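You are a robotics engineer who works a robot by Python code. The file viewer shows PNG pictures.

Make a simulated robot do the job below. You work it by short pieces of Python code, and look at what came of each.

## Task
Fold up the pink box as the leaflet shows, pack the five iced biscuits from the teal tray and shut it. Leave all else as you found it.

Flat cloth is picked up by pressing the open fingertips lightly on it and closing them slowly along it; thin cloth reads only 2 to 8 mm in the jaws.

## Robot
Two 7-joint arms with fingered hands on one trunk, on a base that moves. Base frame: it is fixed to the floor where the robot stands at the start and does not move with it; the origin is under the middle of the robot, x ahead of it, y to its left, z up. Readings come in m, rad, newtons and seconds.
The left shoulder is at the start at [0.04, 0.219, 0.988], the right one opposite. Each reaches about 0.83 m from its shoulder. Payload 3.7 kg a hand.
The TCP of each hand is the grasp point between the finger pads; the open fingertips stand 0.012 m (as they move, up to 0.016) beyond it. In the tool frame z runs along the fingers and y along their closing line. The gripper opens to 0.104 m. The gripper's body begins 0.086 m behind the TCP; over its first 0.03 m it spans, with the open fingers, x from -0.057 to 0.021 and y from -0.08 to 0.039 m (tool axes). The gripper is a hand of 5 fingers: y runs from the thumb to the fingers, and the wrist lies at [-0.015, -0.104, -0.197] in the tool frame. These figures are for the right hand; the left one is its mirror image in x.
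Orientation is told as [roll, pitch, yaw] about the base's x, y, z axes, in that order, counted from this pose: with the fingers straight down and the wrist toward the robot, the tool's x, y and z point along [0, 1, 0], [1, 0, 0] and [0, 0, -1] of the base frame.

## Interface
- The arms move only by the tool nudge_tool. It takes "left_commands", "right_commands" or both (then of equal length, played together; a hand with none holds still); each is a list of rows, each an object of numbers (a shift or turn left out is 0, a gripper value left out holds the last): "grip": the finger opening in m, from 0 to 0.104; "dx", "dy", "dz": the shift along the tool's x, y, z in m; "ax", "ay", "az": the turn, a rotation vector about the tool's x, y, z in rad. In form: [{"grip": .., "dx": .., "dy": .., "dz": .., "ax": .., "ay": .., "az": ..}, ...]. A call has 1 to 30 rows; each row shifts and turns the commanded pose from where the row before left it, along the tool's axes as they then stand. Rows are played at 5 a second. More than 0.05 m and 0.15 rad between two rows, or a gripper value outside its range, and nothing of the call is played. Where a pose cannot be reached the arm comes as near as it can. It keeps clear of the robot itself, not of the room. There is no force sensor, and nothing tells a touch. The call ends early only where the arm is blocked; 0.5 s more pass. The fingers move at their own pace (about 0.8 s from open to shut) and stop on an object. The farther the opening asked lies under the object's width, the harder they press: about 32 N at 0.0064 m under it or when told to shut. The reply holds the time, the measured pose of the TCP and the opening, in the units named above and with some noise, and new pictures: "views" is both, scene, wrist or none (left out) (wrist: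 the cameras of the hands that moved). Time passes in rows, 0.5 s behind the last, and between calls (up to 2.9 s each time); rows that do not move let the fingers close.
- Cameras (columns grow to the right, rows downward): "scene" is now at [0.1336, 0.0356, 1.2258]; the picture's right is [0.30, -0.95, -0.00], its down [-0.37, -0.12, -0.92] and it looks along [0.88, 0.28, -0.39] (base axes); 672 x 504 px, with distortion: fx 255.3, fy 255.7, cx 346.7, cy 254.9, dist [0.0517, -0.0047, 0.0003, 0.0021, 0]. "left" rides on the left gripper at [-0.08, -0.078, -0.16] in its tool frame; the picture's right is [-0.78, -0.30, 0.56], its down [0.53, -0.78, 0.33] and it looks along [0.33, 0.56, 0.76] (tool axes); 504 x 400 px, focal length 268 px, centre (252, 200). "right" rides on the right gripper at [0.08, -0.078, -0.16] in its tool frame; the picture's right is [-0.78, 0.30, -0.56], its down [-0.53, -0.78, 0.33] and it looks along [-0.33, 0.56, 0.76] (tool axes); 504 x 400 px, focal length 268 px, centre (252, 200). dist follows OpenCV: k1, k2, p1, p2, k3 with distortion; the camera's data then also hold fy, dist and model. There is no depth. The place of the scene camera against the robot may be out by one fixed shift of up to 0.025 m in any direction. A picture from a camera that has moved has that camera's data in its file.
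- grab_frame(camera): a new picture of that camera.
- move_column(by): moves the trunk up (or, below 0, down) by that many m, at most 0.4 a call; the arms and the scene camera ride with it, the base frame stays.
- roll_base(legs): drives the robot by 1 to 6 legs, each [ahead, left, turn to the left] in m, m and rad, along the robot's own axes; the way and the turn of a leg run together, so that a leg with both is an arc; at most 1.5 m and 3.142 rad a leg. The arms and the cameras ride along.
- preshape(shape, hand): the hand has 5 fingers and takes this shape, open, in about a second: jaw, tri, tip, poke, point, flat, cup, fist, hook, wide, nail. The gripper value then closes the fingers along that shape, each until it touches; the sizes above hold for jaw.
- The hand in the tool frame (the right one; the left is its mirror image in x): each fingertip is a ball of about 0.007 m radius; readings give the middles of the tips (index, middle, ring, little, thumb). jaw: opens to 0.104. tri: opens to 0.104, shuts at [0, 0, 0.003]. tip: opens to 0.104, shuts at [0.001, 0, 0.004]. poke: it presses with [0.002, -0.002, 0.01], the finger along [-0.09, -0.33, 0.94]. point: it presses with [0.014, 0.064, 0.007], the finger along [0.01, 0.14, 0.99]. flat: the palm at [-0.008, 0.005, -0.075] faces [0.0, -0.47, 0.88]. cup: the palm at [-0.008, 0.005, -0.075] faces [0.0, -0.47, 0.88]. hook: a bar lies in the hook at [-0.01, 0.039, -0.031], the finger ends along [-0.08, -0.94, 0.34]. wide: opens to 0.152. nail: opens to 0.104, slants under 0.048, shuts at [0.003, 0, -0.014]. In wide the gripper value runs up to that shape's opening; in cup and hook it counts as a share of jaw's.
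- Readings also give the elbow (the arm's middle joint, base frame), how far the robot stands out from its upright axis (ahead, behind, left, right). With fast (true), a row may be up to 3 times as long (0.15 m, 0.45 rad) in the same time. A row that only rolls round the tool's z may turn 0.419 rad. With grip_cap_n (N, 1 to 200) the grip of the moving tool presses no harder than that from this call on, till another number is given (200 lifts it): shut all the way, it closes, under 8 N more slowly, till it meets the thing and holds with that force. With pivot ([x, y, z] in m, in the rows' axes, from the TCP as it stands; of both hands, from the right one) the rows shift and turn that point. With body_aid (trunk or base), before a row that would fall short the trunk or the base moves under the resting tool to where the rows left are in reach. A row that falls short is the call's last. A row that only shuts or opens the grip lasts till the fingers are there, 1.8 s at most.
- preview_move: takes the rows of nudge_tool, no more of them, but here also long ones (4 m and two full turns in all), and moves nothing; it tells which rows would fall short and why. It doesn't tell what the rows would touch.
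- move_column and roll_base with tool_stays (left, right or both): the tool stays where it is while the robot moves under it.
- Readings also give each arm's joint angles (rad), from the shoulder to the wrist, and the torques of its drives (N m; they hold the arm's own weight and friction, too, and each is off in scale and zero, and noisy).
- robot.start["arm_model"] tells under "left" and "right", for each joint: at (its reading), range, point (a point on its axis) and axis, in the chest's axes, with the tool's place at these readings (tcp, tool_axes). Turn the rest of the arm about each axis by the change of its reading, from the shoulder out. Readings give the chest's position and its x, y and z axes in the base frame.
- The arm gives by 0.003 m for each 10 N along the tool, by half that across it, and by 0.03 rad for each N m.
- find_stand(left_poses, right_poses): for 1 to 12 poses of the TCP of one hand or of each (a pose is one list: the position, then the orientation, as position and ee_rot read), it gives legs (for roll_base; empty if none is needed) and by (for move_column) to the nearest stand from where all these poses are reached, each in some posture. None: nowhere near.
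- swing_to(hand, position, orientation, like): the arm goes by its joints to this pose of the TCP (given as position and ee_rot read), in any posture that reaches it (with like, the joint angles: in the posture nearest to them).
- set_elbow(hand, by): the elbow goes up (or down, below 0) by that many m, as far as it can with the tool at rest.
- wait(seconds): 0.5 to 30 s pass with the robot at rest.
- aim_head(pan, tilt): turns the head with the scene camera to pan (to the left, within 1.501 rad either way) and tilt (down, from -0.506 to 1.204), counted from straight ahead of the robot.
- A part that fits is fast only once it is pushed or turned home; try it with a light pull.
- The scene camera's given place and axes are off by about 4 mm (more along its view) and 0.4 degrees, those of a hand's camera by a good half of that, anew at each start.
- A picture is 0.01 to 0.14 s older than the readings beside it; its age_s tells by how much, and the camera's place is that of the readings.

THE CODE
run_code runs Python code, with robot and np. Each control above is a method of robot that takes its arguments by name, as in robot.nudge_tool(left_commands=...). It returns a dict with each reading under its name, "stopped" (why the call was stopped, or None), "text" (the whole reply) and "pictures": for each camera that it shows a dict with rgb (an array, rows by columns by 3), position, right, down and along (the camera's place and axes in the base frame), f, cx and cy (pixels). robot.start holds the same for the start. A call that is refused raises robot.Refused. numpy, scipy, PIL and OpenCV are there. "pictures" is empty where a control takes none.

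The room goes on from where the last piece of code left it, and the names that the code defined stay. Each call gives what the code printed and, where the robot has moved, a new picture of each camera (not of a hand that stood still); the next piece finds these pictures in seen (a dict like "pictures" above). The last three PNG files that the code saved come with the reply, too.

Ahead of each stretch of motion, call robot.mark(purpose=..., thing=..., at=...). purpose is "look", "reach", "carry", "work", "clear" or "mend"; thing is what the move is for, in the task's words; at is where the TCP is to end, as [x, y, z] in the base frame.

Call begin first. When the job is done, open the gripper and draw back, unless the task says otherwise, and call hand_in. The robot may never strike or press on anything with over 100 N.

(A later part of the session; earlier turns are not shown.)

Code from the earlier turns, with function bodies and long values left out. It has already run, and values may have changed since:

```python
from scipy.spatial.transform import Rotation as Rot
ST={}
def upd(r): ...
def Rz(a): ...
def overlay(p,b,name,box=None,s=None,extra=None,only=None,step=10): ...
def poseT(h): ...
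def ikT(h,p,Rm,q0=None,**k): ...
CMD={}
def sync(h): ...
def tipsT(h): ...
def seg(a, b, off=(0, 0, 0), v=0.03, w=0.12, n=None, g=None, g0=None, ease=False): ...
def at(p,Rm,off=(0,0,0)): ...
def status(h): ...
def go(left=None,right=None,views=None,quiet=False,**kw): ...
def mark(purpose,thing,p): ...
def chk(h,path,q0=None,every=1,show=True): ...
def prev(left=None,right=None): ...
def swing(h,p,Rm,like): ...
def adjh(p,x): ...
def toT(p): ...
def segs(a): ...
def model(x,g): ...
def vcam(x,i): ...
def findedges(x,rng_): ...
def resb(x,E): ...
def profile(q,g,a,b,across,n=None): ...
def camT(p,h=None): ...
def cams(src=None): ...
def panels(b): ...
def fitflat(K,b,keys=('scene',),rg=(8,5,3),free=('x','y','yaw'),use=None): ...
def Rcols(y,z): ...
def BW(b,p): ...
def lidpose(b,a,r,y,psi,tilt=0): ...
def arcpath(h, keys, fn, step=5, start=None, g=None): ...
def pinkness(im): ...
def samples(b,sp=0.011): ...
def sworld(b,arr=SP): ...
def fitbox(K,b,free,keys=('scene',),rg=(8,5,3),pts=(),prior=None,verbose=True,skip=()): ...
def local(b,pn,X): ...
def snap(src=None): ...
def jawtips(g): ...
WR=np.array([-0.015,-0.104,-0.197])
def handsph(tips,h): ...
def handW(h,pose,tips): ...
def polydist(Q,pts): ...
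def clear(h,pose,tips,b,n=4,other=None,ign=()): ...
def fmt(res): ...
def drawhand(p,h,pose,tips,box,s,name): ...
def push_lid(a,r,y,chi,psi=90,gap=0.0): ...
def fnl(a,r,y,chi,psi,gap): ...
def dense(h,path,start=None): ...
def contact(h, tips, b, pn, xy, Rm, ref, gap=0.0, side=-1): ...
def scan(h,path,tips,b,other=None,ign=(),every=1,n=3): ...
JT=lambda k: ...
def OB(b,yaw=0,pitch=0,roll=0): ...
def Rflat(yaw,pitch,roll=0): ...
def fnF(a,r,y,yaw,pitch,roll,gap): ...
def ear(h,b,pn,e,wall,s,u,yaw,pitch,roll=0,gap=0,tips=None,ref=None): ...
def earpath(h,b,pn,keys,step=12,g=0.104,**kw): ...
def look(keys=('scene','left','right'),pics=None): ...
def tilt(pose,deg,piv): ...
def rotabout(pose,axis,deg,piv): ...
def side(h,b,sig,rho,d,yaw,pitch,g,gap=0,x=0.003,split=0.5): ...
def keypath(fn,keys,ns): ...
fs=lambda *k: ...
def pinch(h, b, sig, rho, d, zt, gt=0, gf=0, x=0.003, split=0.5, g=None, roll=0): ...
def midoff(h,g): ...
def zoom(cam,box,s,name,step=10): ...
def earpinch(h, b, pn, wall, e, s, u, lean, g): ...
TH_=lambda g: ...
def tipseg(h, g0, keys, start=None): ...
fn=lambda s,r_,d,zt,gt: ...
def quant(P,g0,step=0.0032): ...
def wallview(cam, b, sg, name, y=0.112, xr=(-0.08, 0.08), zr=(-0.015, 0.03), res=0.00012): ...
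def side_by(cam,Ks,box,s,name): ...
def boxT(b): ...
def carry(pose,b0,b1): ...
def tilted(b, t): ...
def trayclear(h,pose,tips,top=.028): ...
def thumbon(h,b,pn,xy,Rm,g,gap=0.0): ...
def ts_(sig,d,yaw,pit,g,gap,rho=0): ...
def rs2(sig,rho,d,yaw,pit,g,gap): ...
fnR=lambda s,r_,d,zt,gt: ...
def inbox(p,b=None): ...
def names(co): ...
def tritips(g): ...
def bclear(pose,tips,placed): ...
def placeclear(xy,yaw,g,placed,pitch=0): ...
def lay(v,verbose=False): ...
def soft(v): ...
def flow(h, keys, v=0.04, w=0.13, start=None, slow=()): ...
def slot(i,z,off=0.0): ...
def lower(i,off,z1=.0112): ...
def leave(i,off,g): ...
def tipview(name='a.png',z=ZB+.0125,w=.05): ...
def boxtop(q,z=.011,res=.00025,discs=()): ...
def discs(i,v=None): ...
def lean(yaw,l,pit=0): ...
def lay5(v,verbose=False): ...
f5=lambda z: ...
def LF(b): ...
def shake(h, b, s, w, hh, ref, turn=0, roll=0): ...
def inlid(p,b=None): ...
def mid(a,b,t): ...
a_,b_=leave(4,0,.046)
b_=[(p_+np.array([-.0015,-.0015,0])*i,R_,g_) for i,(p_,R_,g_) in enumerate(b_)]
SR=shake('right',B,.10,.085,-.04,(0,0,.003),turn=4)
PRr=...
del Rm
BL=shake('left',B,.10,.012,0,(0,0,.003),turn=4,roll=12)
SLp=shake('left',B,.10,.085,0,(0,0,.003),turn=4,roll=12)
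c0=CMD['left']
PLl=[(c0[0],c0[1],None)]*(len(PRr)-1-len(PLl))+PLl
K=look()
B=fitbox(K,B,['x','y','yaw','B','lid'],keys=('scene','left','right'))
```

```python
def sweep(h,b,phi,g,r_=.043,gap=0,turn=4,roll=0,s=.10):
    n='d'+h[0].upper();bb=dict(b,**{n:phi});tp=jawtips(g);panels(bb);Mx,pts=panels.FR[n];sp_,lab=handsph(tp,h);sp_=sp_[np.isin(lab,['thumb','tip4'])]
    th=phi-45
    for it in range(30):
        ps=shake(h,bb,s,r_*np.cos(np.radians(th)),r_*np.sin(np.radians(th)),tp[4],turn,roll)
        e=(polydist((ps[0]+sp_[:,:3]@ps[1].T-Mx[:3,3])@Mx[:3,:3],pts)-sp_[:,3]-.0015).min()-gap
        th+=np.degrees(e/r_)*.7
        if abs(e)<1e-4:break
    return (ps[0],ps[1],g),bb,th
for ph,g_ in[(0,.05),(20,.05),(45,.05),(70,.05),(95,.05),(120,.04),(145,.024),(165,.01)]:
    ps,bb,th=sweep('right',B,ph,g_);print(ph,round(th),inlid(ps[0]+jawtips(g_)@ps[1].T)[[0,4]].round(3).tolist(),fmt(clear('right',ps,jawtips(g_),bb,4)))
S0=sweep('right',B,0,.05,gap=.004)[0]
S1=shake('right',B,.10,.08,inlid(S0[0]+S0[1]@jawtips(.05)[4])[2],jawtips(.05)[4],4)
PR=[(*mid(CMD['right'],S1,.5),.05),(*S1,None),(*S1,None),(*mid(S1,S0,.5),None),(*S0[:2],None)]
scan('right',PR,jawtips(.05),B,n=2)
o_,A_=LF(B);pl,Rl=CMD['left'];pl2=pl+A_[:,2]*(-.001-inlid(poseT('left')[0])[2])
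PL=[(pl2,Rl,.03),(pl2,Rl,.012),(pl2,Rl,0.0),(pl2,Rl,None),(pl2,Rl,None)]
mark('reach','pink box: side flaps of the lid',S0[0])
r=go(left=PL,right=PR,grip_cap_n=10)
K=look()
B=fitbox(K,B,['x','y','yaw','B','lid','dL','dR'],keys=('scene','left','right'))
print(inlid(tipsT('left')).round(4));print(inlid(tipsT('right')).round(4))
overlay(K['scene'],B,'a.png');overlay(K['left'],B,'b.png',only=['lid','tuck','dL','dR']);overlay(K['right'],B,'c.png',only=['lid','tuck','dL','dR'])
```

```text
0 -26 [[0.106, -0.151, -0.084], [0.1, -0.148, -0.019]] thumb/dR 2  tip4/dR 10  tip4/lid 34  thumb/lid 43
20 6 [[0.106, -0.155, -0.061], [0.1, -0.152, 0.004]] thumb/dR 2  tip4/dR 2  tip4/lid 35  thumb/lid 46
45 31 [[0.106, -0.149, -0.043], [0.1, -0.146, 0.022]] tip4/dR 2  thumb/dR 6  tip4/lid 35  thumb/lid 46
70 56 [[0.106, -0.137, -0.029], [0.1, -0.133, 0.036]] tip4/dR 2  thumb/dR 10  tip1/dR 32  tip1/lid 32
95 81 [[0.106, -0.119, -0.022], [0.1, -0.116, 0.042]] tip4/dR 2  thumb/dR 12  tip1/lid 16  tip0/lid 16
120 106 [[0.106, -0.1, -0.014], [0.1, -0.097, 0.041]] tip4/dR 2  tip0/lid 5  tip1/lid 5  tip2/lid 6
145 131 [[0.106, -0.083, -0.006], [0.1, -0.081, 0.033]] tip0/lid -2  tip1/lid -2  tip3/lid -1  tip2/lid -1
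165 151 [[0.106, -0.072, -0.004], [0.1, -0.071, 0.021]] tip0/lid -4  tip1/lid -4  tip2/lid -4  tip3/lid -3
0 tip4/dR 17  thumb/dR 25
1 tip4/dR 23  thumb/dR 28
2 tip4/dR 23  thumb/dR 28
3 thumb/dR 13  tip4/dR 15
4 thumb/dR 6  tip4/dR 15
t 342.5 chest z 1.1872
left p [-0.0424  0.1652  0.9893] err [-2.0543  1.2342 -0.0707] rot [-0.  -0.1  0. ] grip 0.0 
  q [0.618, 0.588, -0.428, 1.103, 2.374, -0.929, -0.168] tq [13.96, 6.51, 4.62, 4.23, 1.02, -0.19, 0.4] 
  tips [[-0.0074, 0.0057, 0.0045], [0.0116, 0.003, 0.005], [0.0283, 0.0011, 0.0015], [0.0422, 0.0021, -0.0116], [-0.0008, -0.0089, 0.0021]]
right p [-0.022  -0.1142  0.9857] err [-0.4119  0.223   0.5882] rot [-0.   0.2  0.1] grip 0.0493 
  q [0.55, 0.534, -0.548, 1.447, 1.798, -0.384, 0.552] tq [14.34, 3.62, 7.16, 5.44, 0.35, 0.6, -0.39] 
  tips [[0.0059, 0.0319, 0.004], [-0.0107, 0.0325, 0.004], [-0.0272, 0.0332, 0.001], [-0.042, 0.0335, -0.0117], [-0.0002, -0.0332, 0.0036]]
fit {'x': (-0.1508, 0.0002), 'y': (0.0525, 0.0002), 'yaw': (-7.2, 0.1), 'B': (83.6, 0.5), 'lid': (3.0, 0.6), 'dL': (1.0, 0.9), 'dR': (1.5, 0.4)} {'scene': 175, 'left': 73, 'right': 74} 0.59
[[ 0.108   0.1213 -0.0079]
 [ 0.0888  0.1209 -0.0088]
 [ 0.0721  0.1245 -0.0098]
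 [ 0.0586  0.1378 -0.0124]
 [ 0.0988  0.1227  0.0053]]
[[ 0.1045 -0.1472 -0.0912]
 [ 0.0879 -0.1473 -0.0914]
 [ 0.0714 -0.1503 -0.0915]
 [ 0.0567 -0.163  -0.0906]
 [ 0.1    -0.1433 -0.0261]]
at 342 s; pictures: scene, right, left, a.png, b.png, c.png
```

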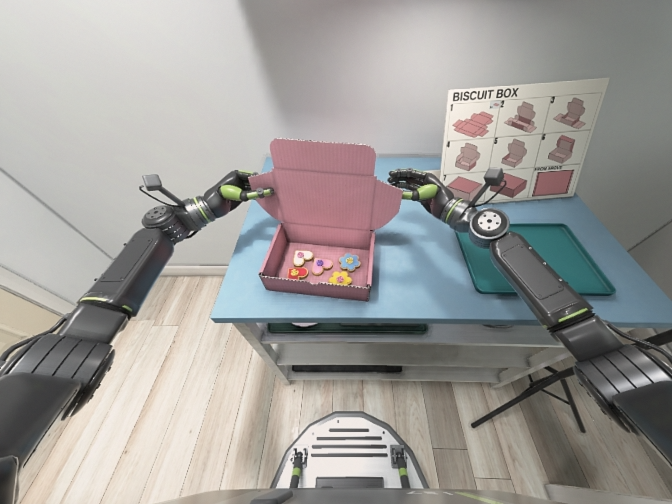

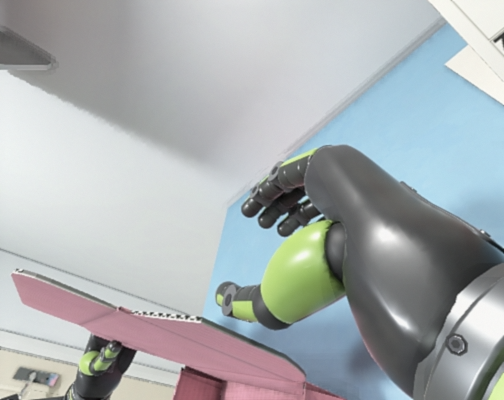

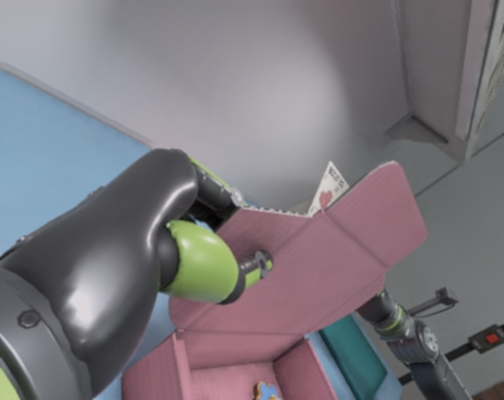

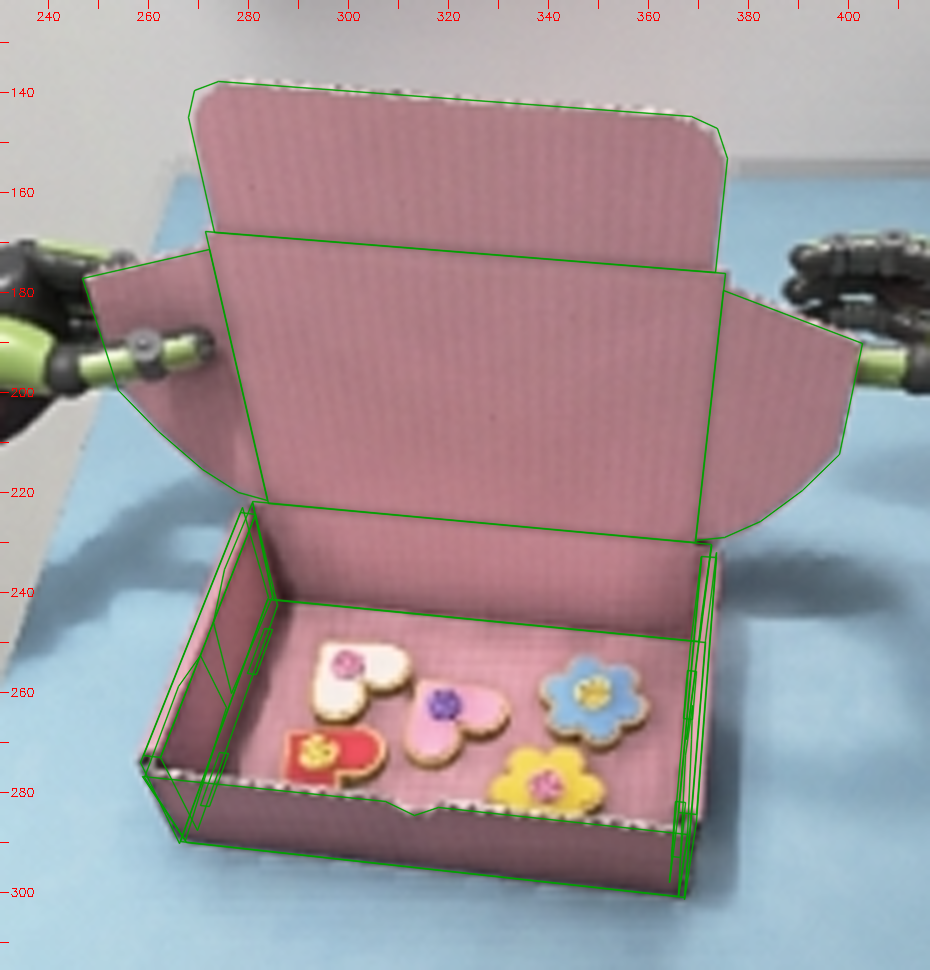

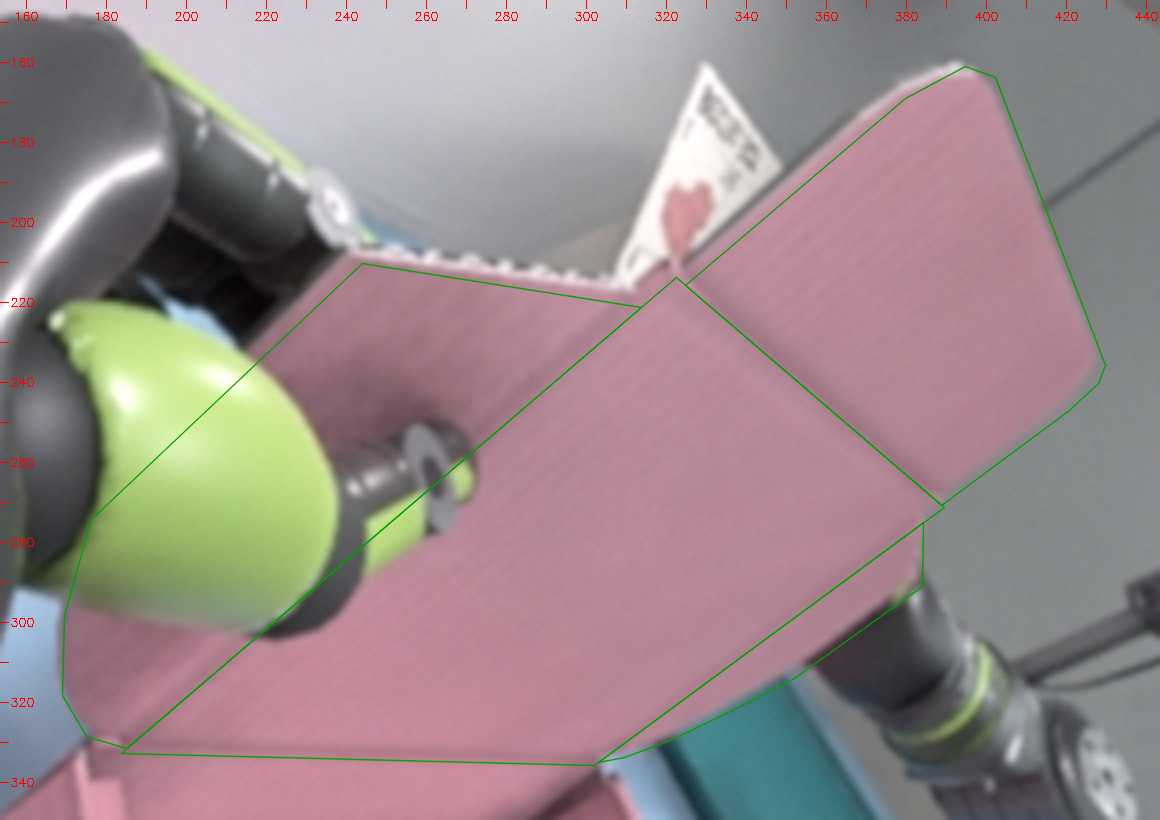

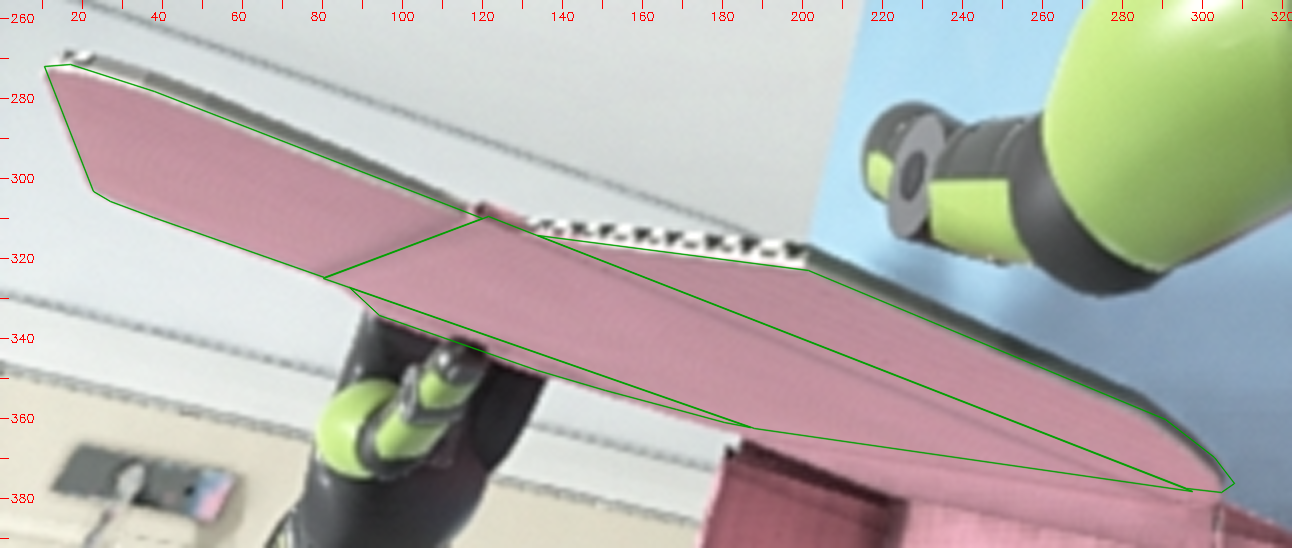

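```python
B.update(dL=0,dR=0)
B0=dict(B)
PR=[(*sweep('right',B0,ph,.05,r_=.045)[0][:2],None) for ph in(5,17,29,41,53,65)]
pl,Rl=CMD['left'];PL=[(pl+[0,0,-.002],Rl,None)]
mark('work','pink box: fold the right flap of the lid inward',PR[-1][0])
r=go(left=PL,right=PR,grip_cap_n=12)
K=look();B.update(dR=60)
B=fitbox(K,B,['x','y','yaw','B','lid','dL','dR'],keys=('scene','left','right'),rg=(10,8,5,3))
print(inlid(tipsT('left')).round(4)[[0,4]]);print(inlid(tipsT('right')).round(4)[[0,4]])
overlay(K['scene'],B,'a.png');overlay(K['right'],B,'c.png',only=['lid','tuck','dL','dR'])
```

```text
t 343.9 chest z 1.1873
left p [-0.0439  0.1642  0.988 ] err [-3.5312  0.2602  0.6293] rot [-0.  -0.3 -0.2] grip 0.0 
  q [0.62, 0.583, -0.426, 1.093, 2.375, -0.934, -0.173] tq [11.62, 7.33, 3.69, 2.42, 0.39, -0.1, 0.29] 
  tips [[-0.0051, 0.0057, 0.0039], [0.0124, 0.0044, 0.0028], [0.0275, 0.0012, 0.0007], [0.0422, 0.0021, -0.0116], [-0.0011, -0.0081, 0.0017]]
right p [-0.0813 -0.0991  0.9896] err [ 0.5926  0.1703 -0.3627] rot [ 0.1 -0.1  0.2] grip 0.0492 
  q [0.454, 0.682, -0.66, 1.719, 1.555, -0.188, 0.869] tq [12.62, 3.86, 7.99, 5.03, 0.09, 0.94, -0.35] 
  tips [[0.0059, 0.0319, 0.004], [-0.0107, 0.0325, 0.004], [-0.0272, 0.0332, 0.001], [-0.042, 0.0335, -0.0117], [-0.0002, -0.0332, 0.0036]]
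fit {'x': (-0.1696, 0.0002), 'y': (0.0741, 0.0002), 'yaw': (-18.6, 0.1), 'B': (83.5, 0.3), 'lid': (2.5, 0.4), 'dL': (5.6, 0.8), 'dR': (2.1, 0.7)} {'scene': 156, 'left': 71, 'right': 104} 0.54
[[ 0.1044  0.123  -0.0048]
 [ 0.0977  0.1217  0.008 ]]
[[ 0.1094 -0.1278 -0.0787]
 [ 0.1026 -0.1368 -0.0143]]
at 344 s; pictures: scene, right, a.png, c.png
```

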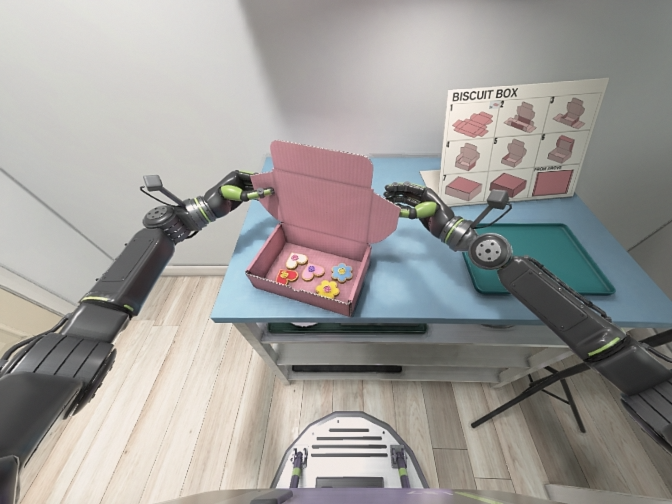

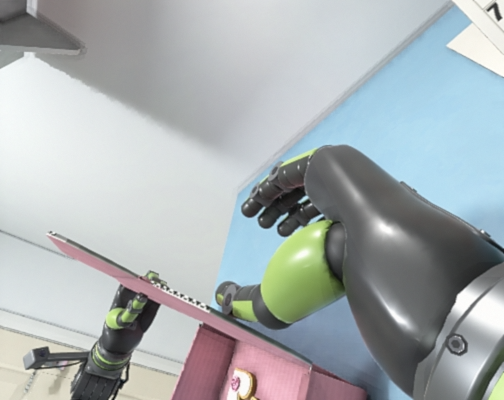

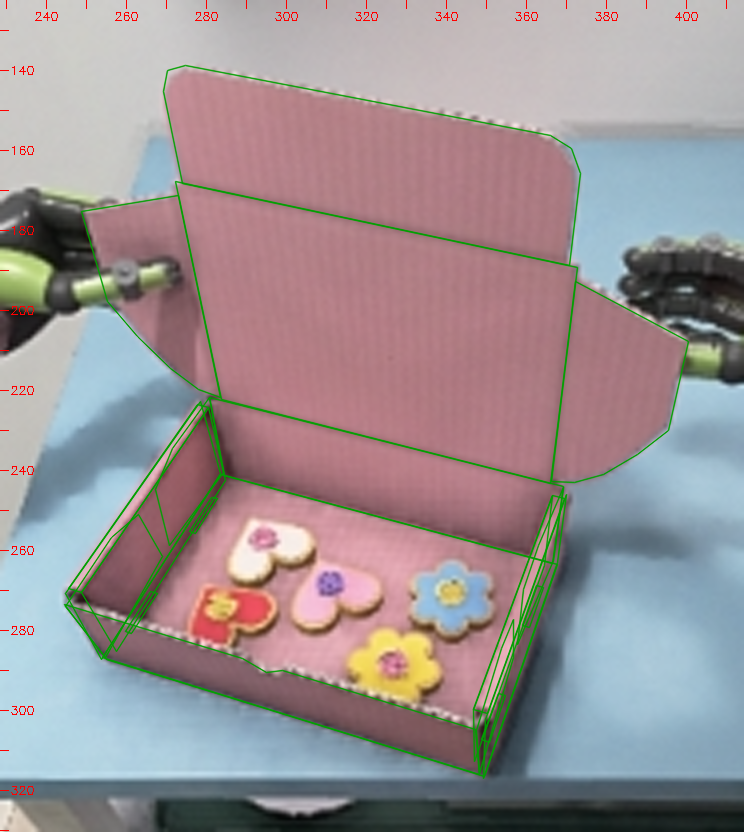

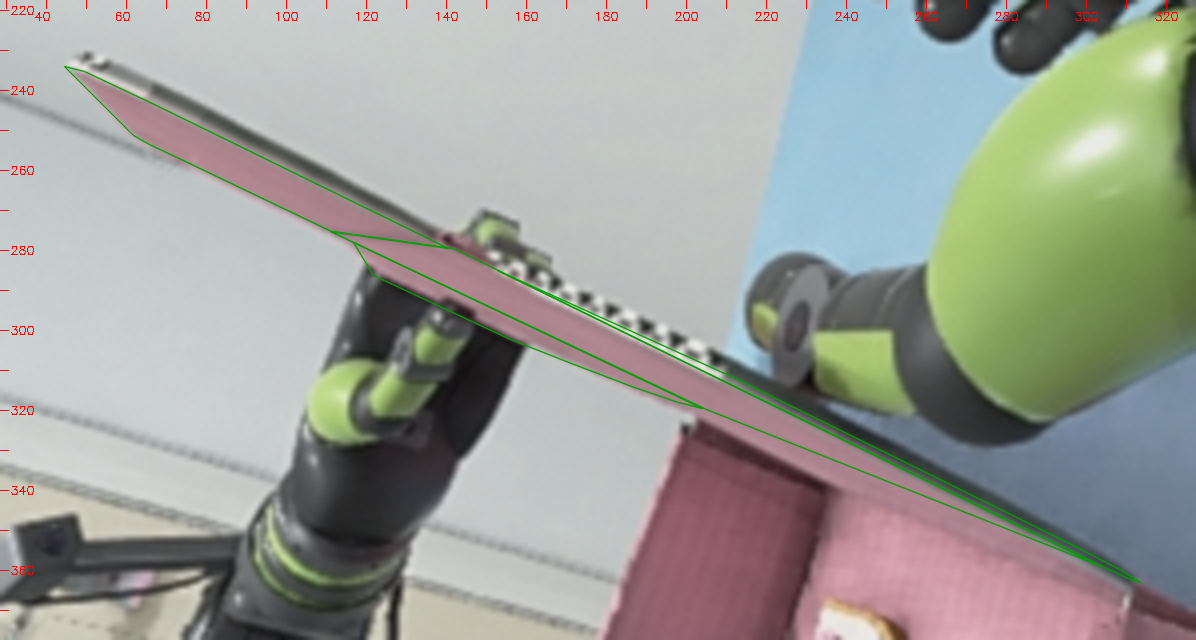

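```python
B.update(dL=0,dR=0)
def Rside(h,b,turn=0,tilt=25,roll=12):
    sg=1 if h=='left' else -1;o,A=LF(b);S,Y,N=A.T
    Rm=np.c_[-sg*S,-N,-sg*Y]
    Rm=Rot.from_rotvec(N*np.radians(-sg*tilt)).as_matrix()@Rm@Rz(sg*roll)
    return Rot.from_rotvec(S*np.radians(sg*turn)).as_matrix()@Rm
def onflap(h,b,phi,s,d,out,Rm,ref):
    # tool point ref at (s, d) on the flap folded by phi, 'out' off its middle plane to the outer side
    sg=1 if h=='left' else -1;o,A=LF(b);S,Y,N=A.T;f=np.radians(phi)
    e=sg*Y*np.cos(f)+N*np.sin(f);n=sg*Y*np.sin(f)-N*np.cos(f)
    return at(o+S*s+sg*Y*.109-N*.00075+e*d+n*out,Rm,np.array(ref)*[-sg,1,1])
def turnbox(b,piv,deg):
    c=np.array([b['x'],b['y'],0]);pv=np.array([piv[0],piv[1],0]);c=pv+Rz(deg)@(c-pv);return dict(b,x=c[0],y=c[1],yaw=b['yaw']+deg)
Bq=turnbox(B,poseT('left')[0],13);print(Bq)
for h in('right','left'):
    print(h,'z axis',Rside(h,Bq)[:,2].round(2),Rside(h,Bq,30)[:,2].round(2))
    pth=[]
    if h=='right':pth+=[(*onflap(h,B,0,.108,.08,0,Rside(h,B),(0,0,.003)),None),(*onflap(h,B,0,.108,.038,0,Rside(h,B),(0,0,.003)),None)]
    pth+=[(*onflap(h,Bq,ph,.108,.038,0,Rside(h,Bq,tn),(0,0,.003)),None) for ph,tn in((0,0),(30,25),(60,35))]
    ix=jawtips(.06)[0];Rk=Rside(h,Bq,28)
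    pth+=[(*onflap(h,dict(Bq,lid=l_),97,.112,.032,.0078,Rk,ix),None) for l_ in(2,20,40,58)]
    q=np.array(ST[h+'_joint angles']);cur=CMD[h]
    for k in pth:
        for p_ in seg(cur,k[:2]):q,ep,er,mg,el=ikT(h,p_[0],p_[1],q,it=20)
        cur=k[:2];print('  ',k[0].round(3),q.round(2),'%.4f mg %.2f'%(ep,mg),el.round(2),(k[0]+k[1]@(WR*[1 if h=='right' else -1,1,1])).round(2))
    print(fmt(clear(h,pth[-1],jawtips(.06),dict(Bq,lid=58,dL=97,dR=97),6)))
```

```text
{'x': np.float64(-0.14606649494903595), 'y': np.float64(0.04816288471290507), 'yaw': -5.592058967199353, 'z': 0.8226166454026508, 'F': 83.84731434186817, 'B': 83.45644049675299, 'lid': 2.5332510936463217, 'tuck': 0, 'dL': 0, 'dR': 0, 'eFL': 90, 'eFR': 92, 'eBL': 90, 'eBR': 92, 'sL': 90, 'sR': 90, 'r1L': 90, 'r2L': 90, 'r1R': 90, 'r2R': 90, 'pitch': 0, 'roll': 0}
right z axis [ 0.06  0.9  -0.42] [ 0.5   0.74 -0.45]
   [-0.143 -0.137  0.999] [ 0.28  0.81 -0.42  2.11  0.75 -0.59  1.35] 0.0000 mg 0.40 [-0.52 -0.46  0.98] [-0.29 -0.29  1.06]
   [-0.13  -0.097  0.999] [ 0.35  0.66 -0.47  2.08  0.63 -0.69  1.37] 0.0000 mg 0.44 [-0.5  -0.42  0.95] [-0.28 -0.25  1.06]
   [-0.069 -0.11   0.999] [ 0.72  0.76 -0.76  1.66  1.49 -0.5   0.69] 0.0000 mg 0.85 [-0.43 -0.44  1.02] [-0.18 -0.29  1.06]
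   [-0.088 -0.103  1.   ] [ 0.41  0.54 -0.51  2.04  0.29 -0.84  1.6 ] 0.0000 mg 0.48 [-0.47 -0.39  0.94] [-0.27 -0.22  1.06]
   [-0.101 -0.087  1.001] [ 0.34  0.35 -0.51  2.13 -0.04 -1.05  1.68] 0.0000 mg 0.39 [-0.48 -0.34  0.91] [-0.3  -0.17  1.06]
   [-0.131 -0.058  0.996] [ 0.29  0.37 -0.54  2.18  0.03 -1.    1.63] 0.0000 mg 0.34 [-0.5  -0.34  0.91] [-0.32 -0.17  1.06]
   [-0.165 -0.055  0.983] [ 0.18  0.36 -0.55  2.26 -0.05 -1.    1.63] 0.0000 mg 0.25 [-0.53 -0.34  0.89] [-0.35 -0.16  1.05]
   [-0.196 -0.052  0.957] [ 0.03  0.35 -0.56  2.3  -0.15 -0.92  1.64] 0.0000 mg 0.21 [-0.57 -0.34  0.89] [-0.38 -0.16  1.02]
   [-0.215 -0.05   0.926] [-0.09  0.34 -0.56  2.28 -0.24 -0.8   1.65] 0.0000 mg 0.23 [-0.61 -0.33  0.89] [-0.4  -0.16  0.99]
tip0/dR -1  tip1/dR 8  f0/dR 9  tip2/rR 11  tip2/sR 11  tip2/eFR 16
left z axis [-0.12 -0.9  -0.42] [ 0.34 -0.82 -0.45]
   [-0.039  0.188  0.999] [ 0.76  0.62 -0.34  1.13  1.85 -1.12  0.01] 0.0000 mg 0.88 [-0.4   0.38  1.01] [-0.11  0.39  1.06]
   [-0.06   0.185  1.   ] [ 0.45  0.79 -0.35  1.73  1.27 -0.62  0.81] 0.0000 mg 0.78 [-0.48  0.42  0.99] [-0.21  0.33  1.06]
   [-0.076  0.172  1.001] [ 0.32  0.72 -0.27  1.94  0.74 -0.69  1.26] 0.0000 mg 0.57 [-0.5   0.41  0.96] [-0.25  0.29  1.06]
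   [-0.111  0.149  0.996] [ 0.27  0.79 -0.31  2.    0.88 -0.63  1.18] 0.0000 mg 0.51 [-0.52  0.42  0.97] [-0.27  0.29  1.06]
   [-0.145  0.153  0.983] [ 0.12  0.83 -0.24  2.1   0.84 -0.58  1.21] 0.0000 mg 0.41 [-0.55  0.43  0.97] [-0.31  0.29  1.05]
   [-0.176  0.156  0.957] [-0.05  0.84 -0.19  2.15  0.8  -0.49  1.21] 0.0000 mg 0.36 [-0.59  0.44  0.97] [-0.34  0.3   1.02]
   [-0.195  0.158  0.926] [-0.16  0.84 -0.19  2.14  0.78 -0.39  1.17] 0.0000 mg 0.37 [-0.62  0.44  0.97] [-0.36  0.3   0.99]
tip0/dL -1  tip1/dL 8  f0/dL 9  tip2/rL 11  tip2/sL 11  tip2/eFL 15
at 344 s; pictures: none, as the robot has not moved
```

```python
o_,A_=LF(B);S_,Y_,N_=A_.T;pr,Rr=CMD['right']
RpR=Rside('right',B,2)
G1=onflap('right',B,0,.108,.038,0,RpR,(0,0,.003));G0=onflap('right',B,0,.116,.078,0,RpR,(0,0,.003))
k1=(pr-Y_*.03-N_*.003,Rr);k2=(pr-Y_*.05+N_*.004+S_*.005,mid((pr,Rr),G0,.3)[1])
PR=flow('right',[k1,k2,(G0[0]-Y_*.002+N_*.004,mid((pr,Rr),G0,.9)[1]),(G1[0]+N_*.002,G1[1]),G1],v=.022,w=.12)
scan('right',PR,jawtips(.05),B,n=2)
mark('mend','pink box: take the right flap to turn the box back',G1[0])
r=go(right=PR,grip_cap_n=12)
K=look()
B=fitbox(K,B,['x','y','yaw','B','lid','dL','dR'],keys=('scene','left','right'))
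print(inlid(tipsT('right')).round(4),inlid(poseT('right')[0]))
overlay(K['scene'],B,'a.png');overlay(K['right'],B,'c.png',only=['lid','tuck','dL','dR'])
```

```text
0 thumb/dR 6  tip4/dR 8
1 tip4/dR 8  thumb/dR 14
2 tip4/dR 12  thumb/dR 21
3 tip4/dR 16  thumb/dR 26
4 tip0/dR 29  tip4/dR 30
5 tip0/dR 20  tip1/dR 26
6 tip0/dR 16  f0/dR 19
7 tip0/dR 22  tip4/dR 24
t 346.0 chest z 1.1869
right p [-0.1308 -0.097   0.9999] err [-1.1296  0.2166  0.9705] rot [-0.3 -0.2 -0. ] grip 0.0492 
  q [0.325, 0.63, -0.454, 2.112, 0.553, -0.73, 1.414] tq [9.91, 3.14, 6.77, 5.03, -0.31, 1.08, -0.39] 
  tips [[0.0059, 0.0319, 0.004], [-0.0107, 0.0325, 0.004], [-0.0272, 0.0332, 0.001], [-0.042, 0.0335, -0.0117], [-0.0002, -0.0332, 0.0036]]
fit {'x': (-0.1681, 0.0002), 'y': (0.0726, 0.0002), 'yaw': (-17.6, 0.1), 'B': (81.5, 0.6), 'lid': (4.9, 0.7), 'dL': (7.7, 0.9), 'dR': (2.5, 0.9)} {'scene': 166, 'left': 68, 'right': 89} 0.58
[[ 0.1195 -0.1432 -0.0238]
 [ 0.1049 -0.1502 -0.0274]
 [ 0.0917 -0.16   -0.031 ]
 [ 0.084  -0.1777 -0.0334]
 [ 0.1021 -0.1485  0.039 ]] [ 0.11   -0.1504  0.0067]
at 346 s; pictures: scene, right, a.png, c.png
```

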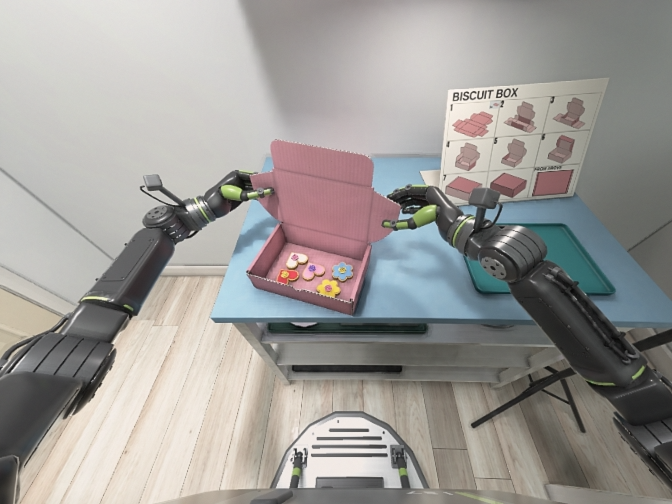

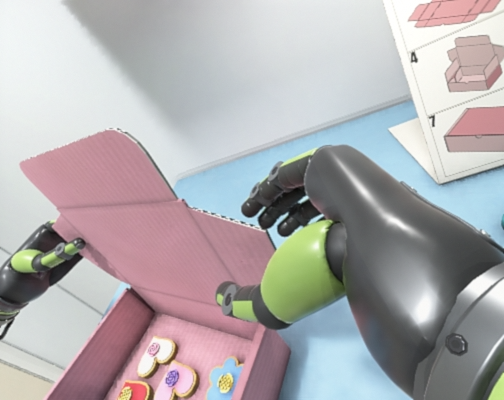

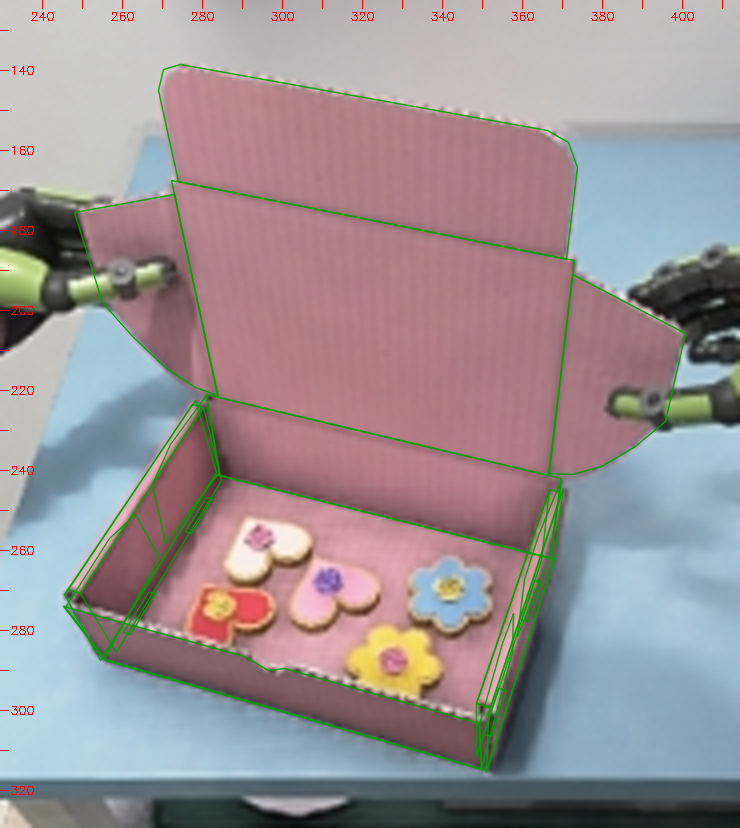

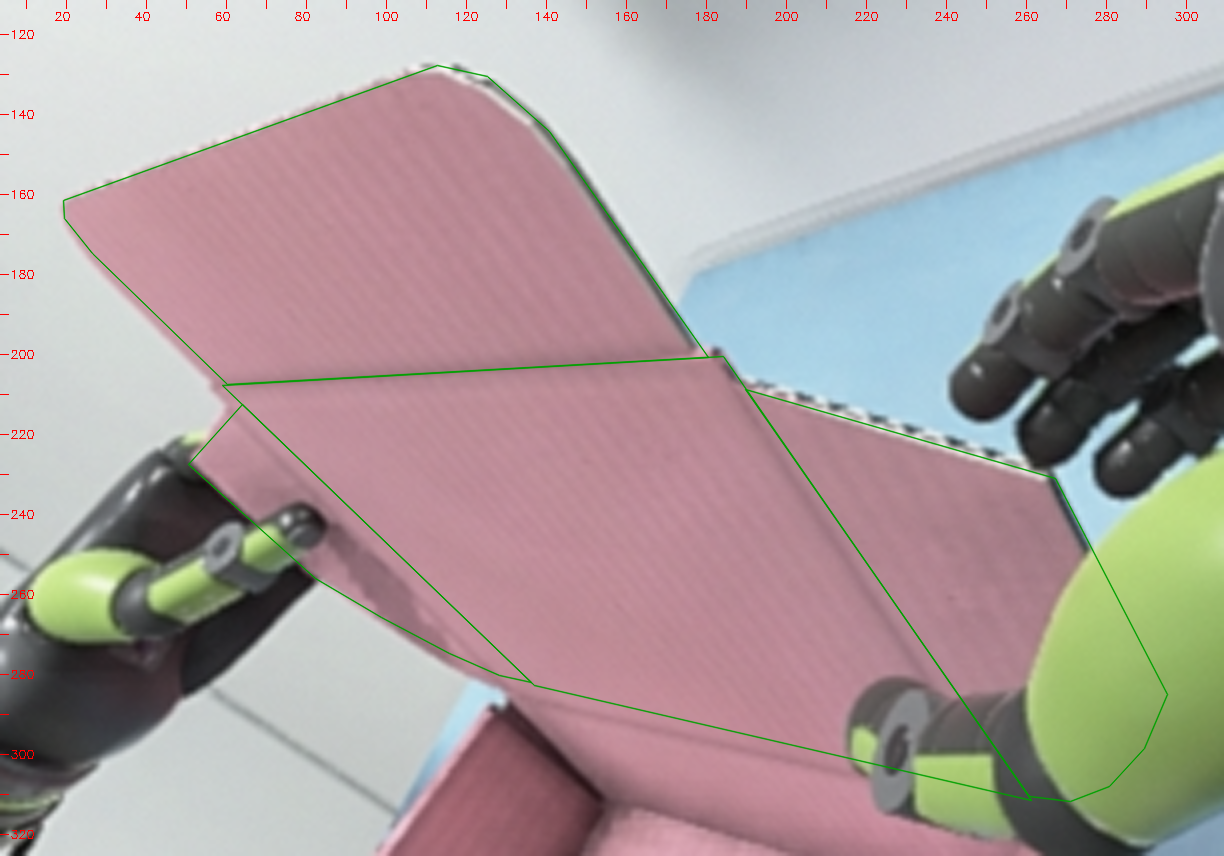

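```python
o_,A_=LF(B);S_,Y_,N_=A_.T;pr,Rr=CMD['right'];p1=pr-N_*.005+Y_*.001
r=go(right=[(p1,Rr,.02),(p1,Rr,0.0),(p1,Rr,None)],grip_cap_n=12)
piv=poseT('left')[0].copy();piv[2]=0
PR=[(piv+Rz(a)@(p1-piv),Rr,None) for a in(2,5,8,10.5,12)]
mark('mend','pink box: turn it back from the edge of the table',PR[-1][0])
r=go(right=PR,grip_cap_n=12);status('left')
K=look();B=turnbox(B,piv,12)
B=fitbox(K,B,['x','y','yaw','B','lid','dL','dR'],keys=('scene','left','right'),rg=(10,8,5,3))
print(inlid(tipsT('right')).round(4),inlid(tipsT('left')).round(4))
overlay(K['scene'],B,'a.png');overlay(K['right'],B,'c.png',only=['lid','tuck','dL','dR'])
```

```text
t 348.5 chest z 1.1867
right p [-0.125  -0.0968  1.0002] err [-0.3685  0.9783  1.5852] rot [-0.2  0.  -0.1] grip 0.0 
  q [0.337, 0.63, -0.459, 2.093, 0.567, -0.724, 1.407] tq [10.1, 3.31, 6.66, 5.17, -0.13, 1.27, -0.39] 
  tips [[0.0061, 0.006, 0.0031], [-0.0121, 0.0031, 0.0031], [-0.0278, 0.0001, 0.0014], [-0.0428, 0.0019, -0.0125], [0.0008, -0.0082, 0.0031]]
t 349.9 chest z 1.1867
right p [-0.0704 -0.1091  0.9982] err [-2.0428 -0.2005 -0.4148] rot [-0.2 -0.1  0.1] grip 0.0 
  q [0.503, 0.632, -0.534, 1.876, 0.707, -0.639, 1.314] tq [12.0, 3.2, 8.29, 4.66, -0.37, 1.01, -0.24] 
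  tips [[0.0061, 0.006, 0.0031], [-0.0121, 0.0031, 0.0031], [-0.028, 0.0009, 0.0013], [-0.0428, 0.0019, -0.0125], [0.0008, -0.0082, 0.0031]]
left p [-0.0416  0.1645  0.9877] err [-1.3006  0.5328  0.3293] rot [-0.  -0.2  0.1] grip 0.0001 
  q [0.62, 0.583, -0.428, 1.093, 2.374, -0.932, -0.171] tq [11.15, 7.06, 3.55, 3.48, 0.4, -0.43, 0.19] 
  tips [[-0.0062, 0.0061, 0.004], [0.0107, 0.0033, 0.0033], [0.0266, 0.0007, -0.0003], [0.0422, 0.0021, -0.0116], [0.0, -0.0083, 0.0024]]
fit {'x': (-0.1513, 0.0002), 'y': (0.0501, 0.0002), 'yaw': (-5.5, 0.1), 'B': (81.6, 0.5), 'lid': (2.3, 0.7), 'dL': (2.4, 0.9), 'dR': (3.7, 0.9)} {'scene': 160, 'left': 75, 'right': 73} 0.52
[[ 0.1144 -0.1462 -0.0038]
 [ 0.0976 -0.1538 -0.0034]
 [ 0.0837 -0.162  -0.0029]
 [ 0.0764 -0.1809 -0.0023]
 [ 0.1065 -0.1462  0.0091]] [[ 0.1061  0.1207 -0.006 ]
 [ 0.0891  0.1214 -0.0072]
 [ 0.073   0.1251 -0.0082]
 [ 0.0582  0.1366 -0.0127]
 [ 0.0968  0.1217  0.0066]]
at 350 s; pictures: scene, right, a.png, c.png
```

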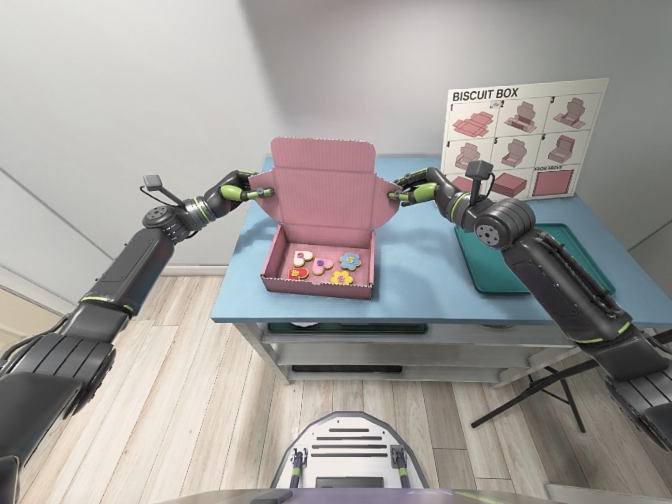

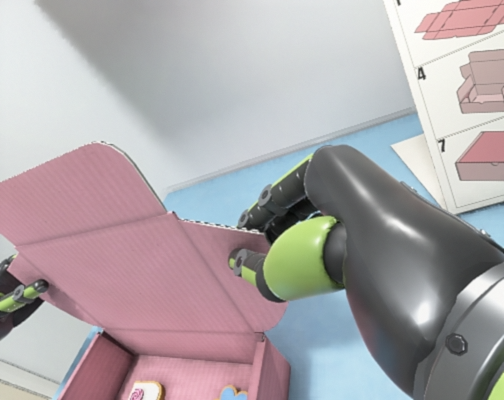

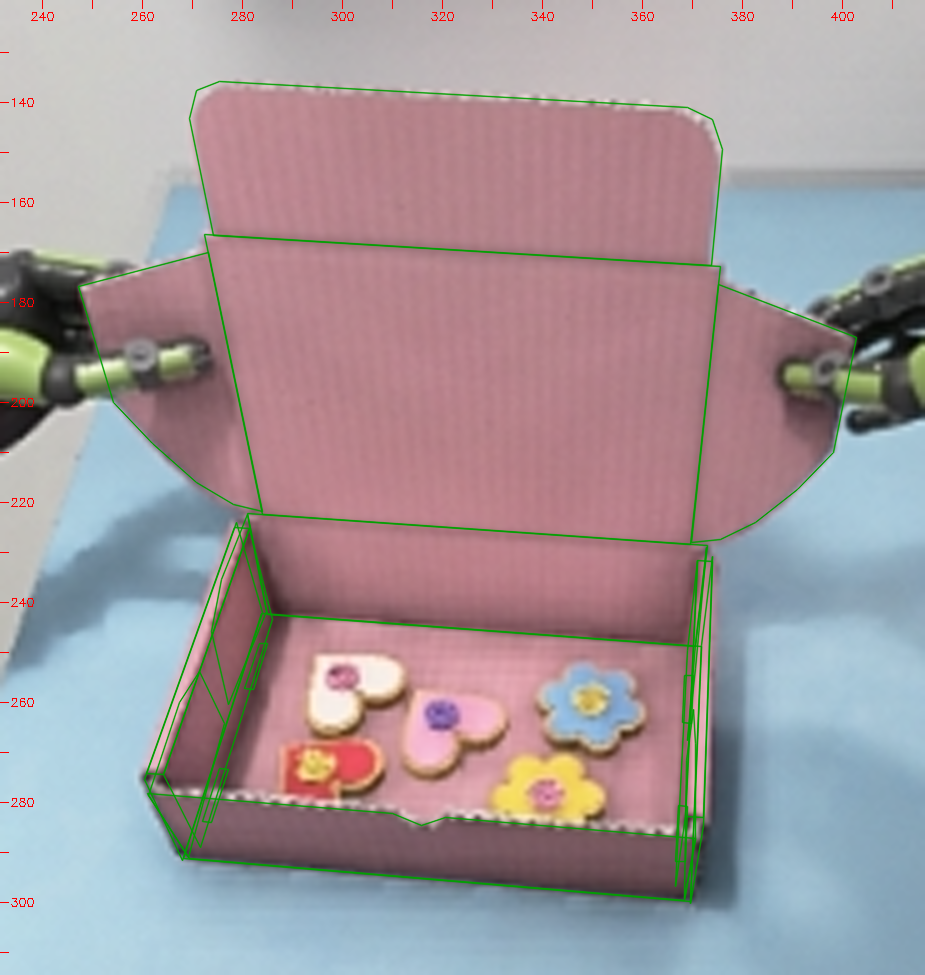

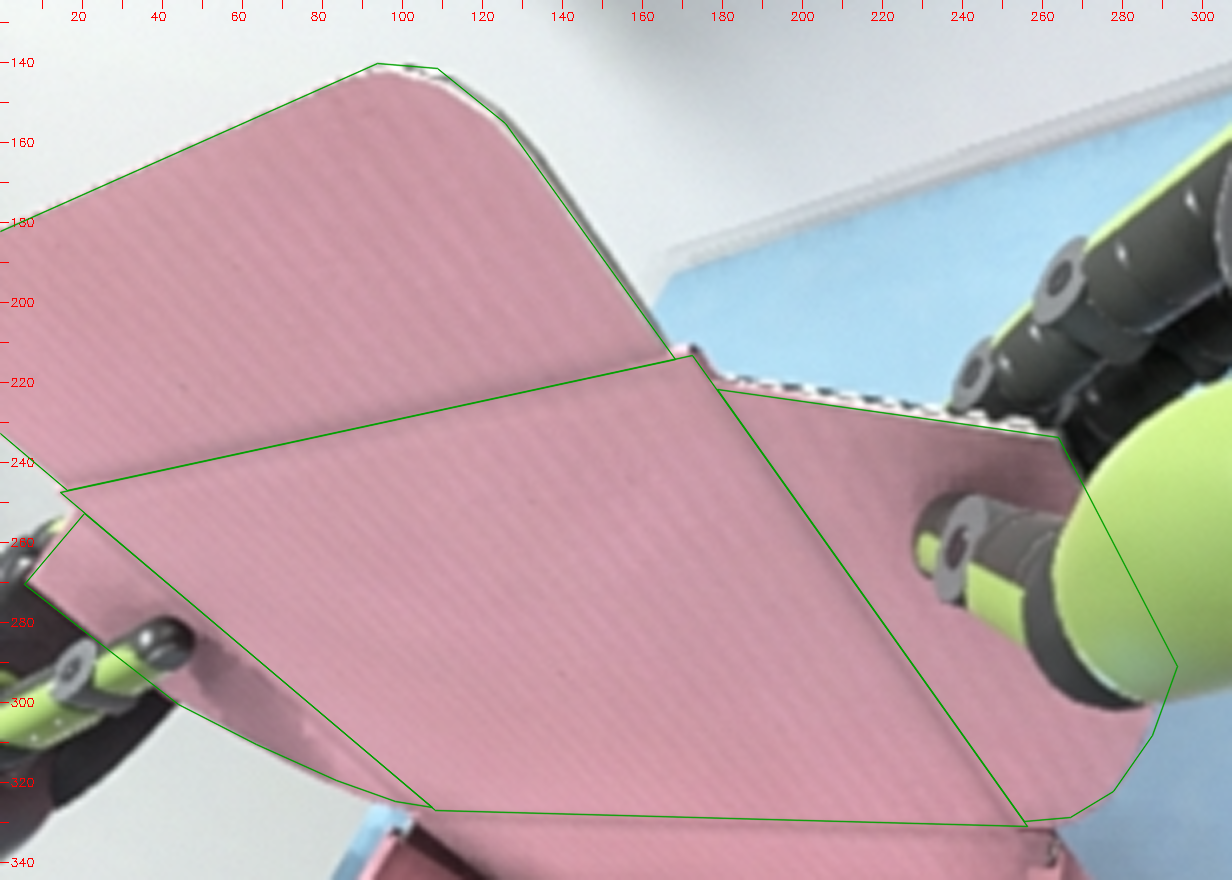

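```python
o_,A_=LF(B);S_,Y_,N_=A_.T;pl,Rl=CMD['left']
RpL=Rside('left',B,13)
print('right turn rel',np.degrees(Rot.from_matrix(CMD['right'][1]@Rside('right',B,0).T).as_rotvec())@A_)
GL=onflap('left',B,2,.108,.038,0,RpL,(0,0,.003))
e_=poseT('left')[0]-pl;GL=(GL[0]-e_*[1,1,0],GL[1])
PL=seg((pl,Rl),GL,n=5)
scan('left',PL,jawtips(.03),dict(B,dL=1),n=2)
chk('left',PL,every=4)
mark('reach','pink box: left flap of the lid',GL[0])
r=go(left=[(pl,Rl,.03)]+PL+[(GL[0],GL[1],0.0),(GL[0],GL[1],None)],grip_cap_n=12)
K=look()
B=fitbox(K,B,['x','y','yaw','B','lid','dL','dR'],keys=('scene','left','right'),rg=(8,5,3))
print(inlid(tipsT('right')).round(4),inlid(tipsT('left')).round(4))
overlay(K['scene'],B,'a.png');overlay(K['left'],B,'c.png',only=['lid','tuck','dL','dR'])
```

```text
right turn rel [-15.0102  -2.0287  -1.1835]
0 tip4/dL 12  tip0/dL 14
1 tip4/dL 13  tip0/dL 14
2 tip4/dL 13  tip0/dL 14
3 tip4/dL 13  tip0/dL 14
4 tip4/dL 14  tip0/dL 14
0 [-0.04   0.169  0.99 ] [ 0.61  0.58 -0.35  1.15  2.17 -0.92 -0.05] err 0.000 0.00 mg 0.69 [-0.43  0.37  0.98]
4 [-0.039  0.189  0.998] [ 0.63  0.73 -0.39  1.42  1.69 -0.83  0.34] err 0.000 0.00 mg 1.09 [-0.44  0.41  1.  ]
t 354.2 chest z 1.1877
left p [-0.0424  0.1906  0.9986] err [-3.106   1.3988  0.1292] rot [-0.1 -0.3 -0. ] grip 0.0 
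  q [0.75, 0.892, -0.698, 1.443, 1.955, -0.634, 0.274] tq [11.82, 7.4, 6.8, 2.05, 0.48, 0.7, 0.32] 
  tips [[-0.0058, 0.0074, 0.0039], [0.0113, 0.0058, 0.0046], [0.0283, 0.0033, 0.0016], [0.0432, 0.0027, -0.012], [0.0, -0.0058, 0.0031]]
fit {'x': (-0.1511, 0.0002), 'y': (0.0495, 0.0002), 'yaw': (-5.4, 0.1), 'B': (82.4, 0.6), 'lid': (1.0, 0.8), 'dL': (3.5, 0.9), 'dR': (4.5, 0.9)} {'scene': 158, 'left': 78, 'right': 74} 0.55
[[ 0.1144 -0.1462 -0.0032]
 [ 0.098  -0.1521 -0.0034]
 [ 0.0856 -0.1634 -0.0025]
 [ 0.0763 -0.1808 -0.002 ]
 [ 0.1058 -0.1486  0.01  ]] [[ 0.1141  0.1457 -0.0041]
 [ 0.0984  0.1525 -0.0048]
 [ 0.0841  0.1625 -0.0039]
 [ 0.0765  0.1811 -0.0023]
 [ 0.1067  0.1472  0.0082]]
at 354 s; pictures: scene, left, a.png, c.png
```

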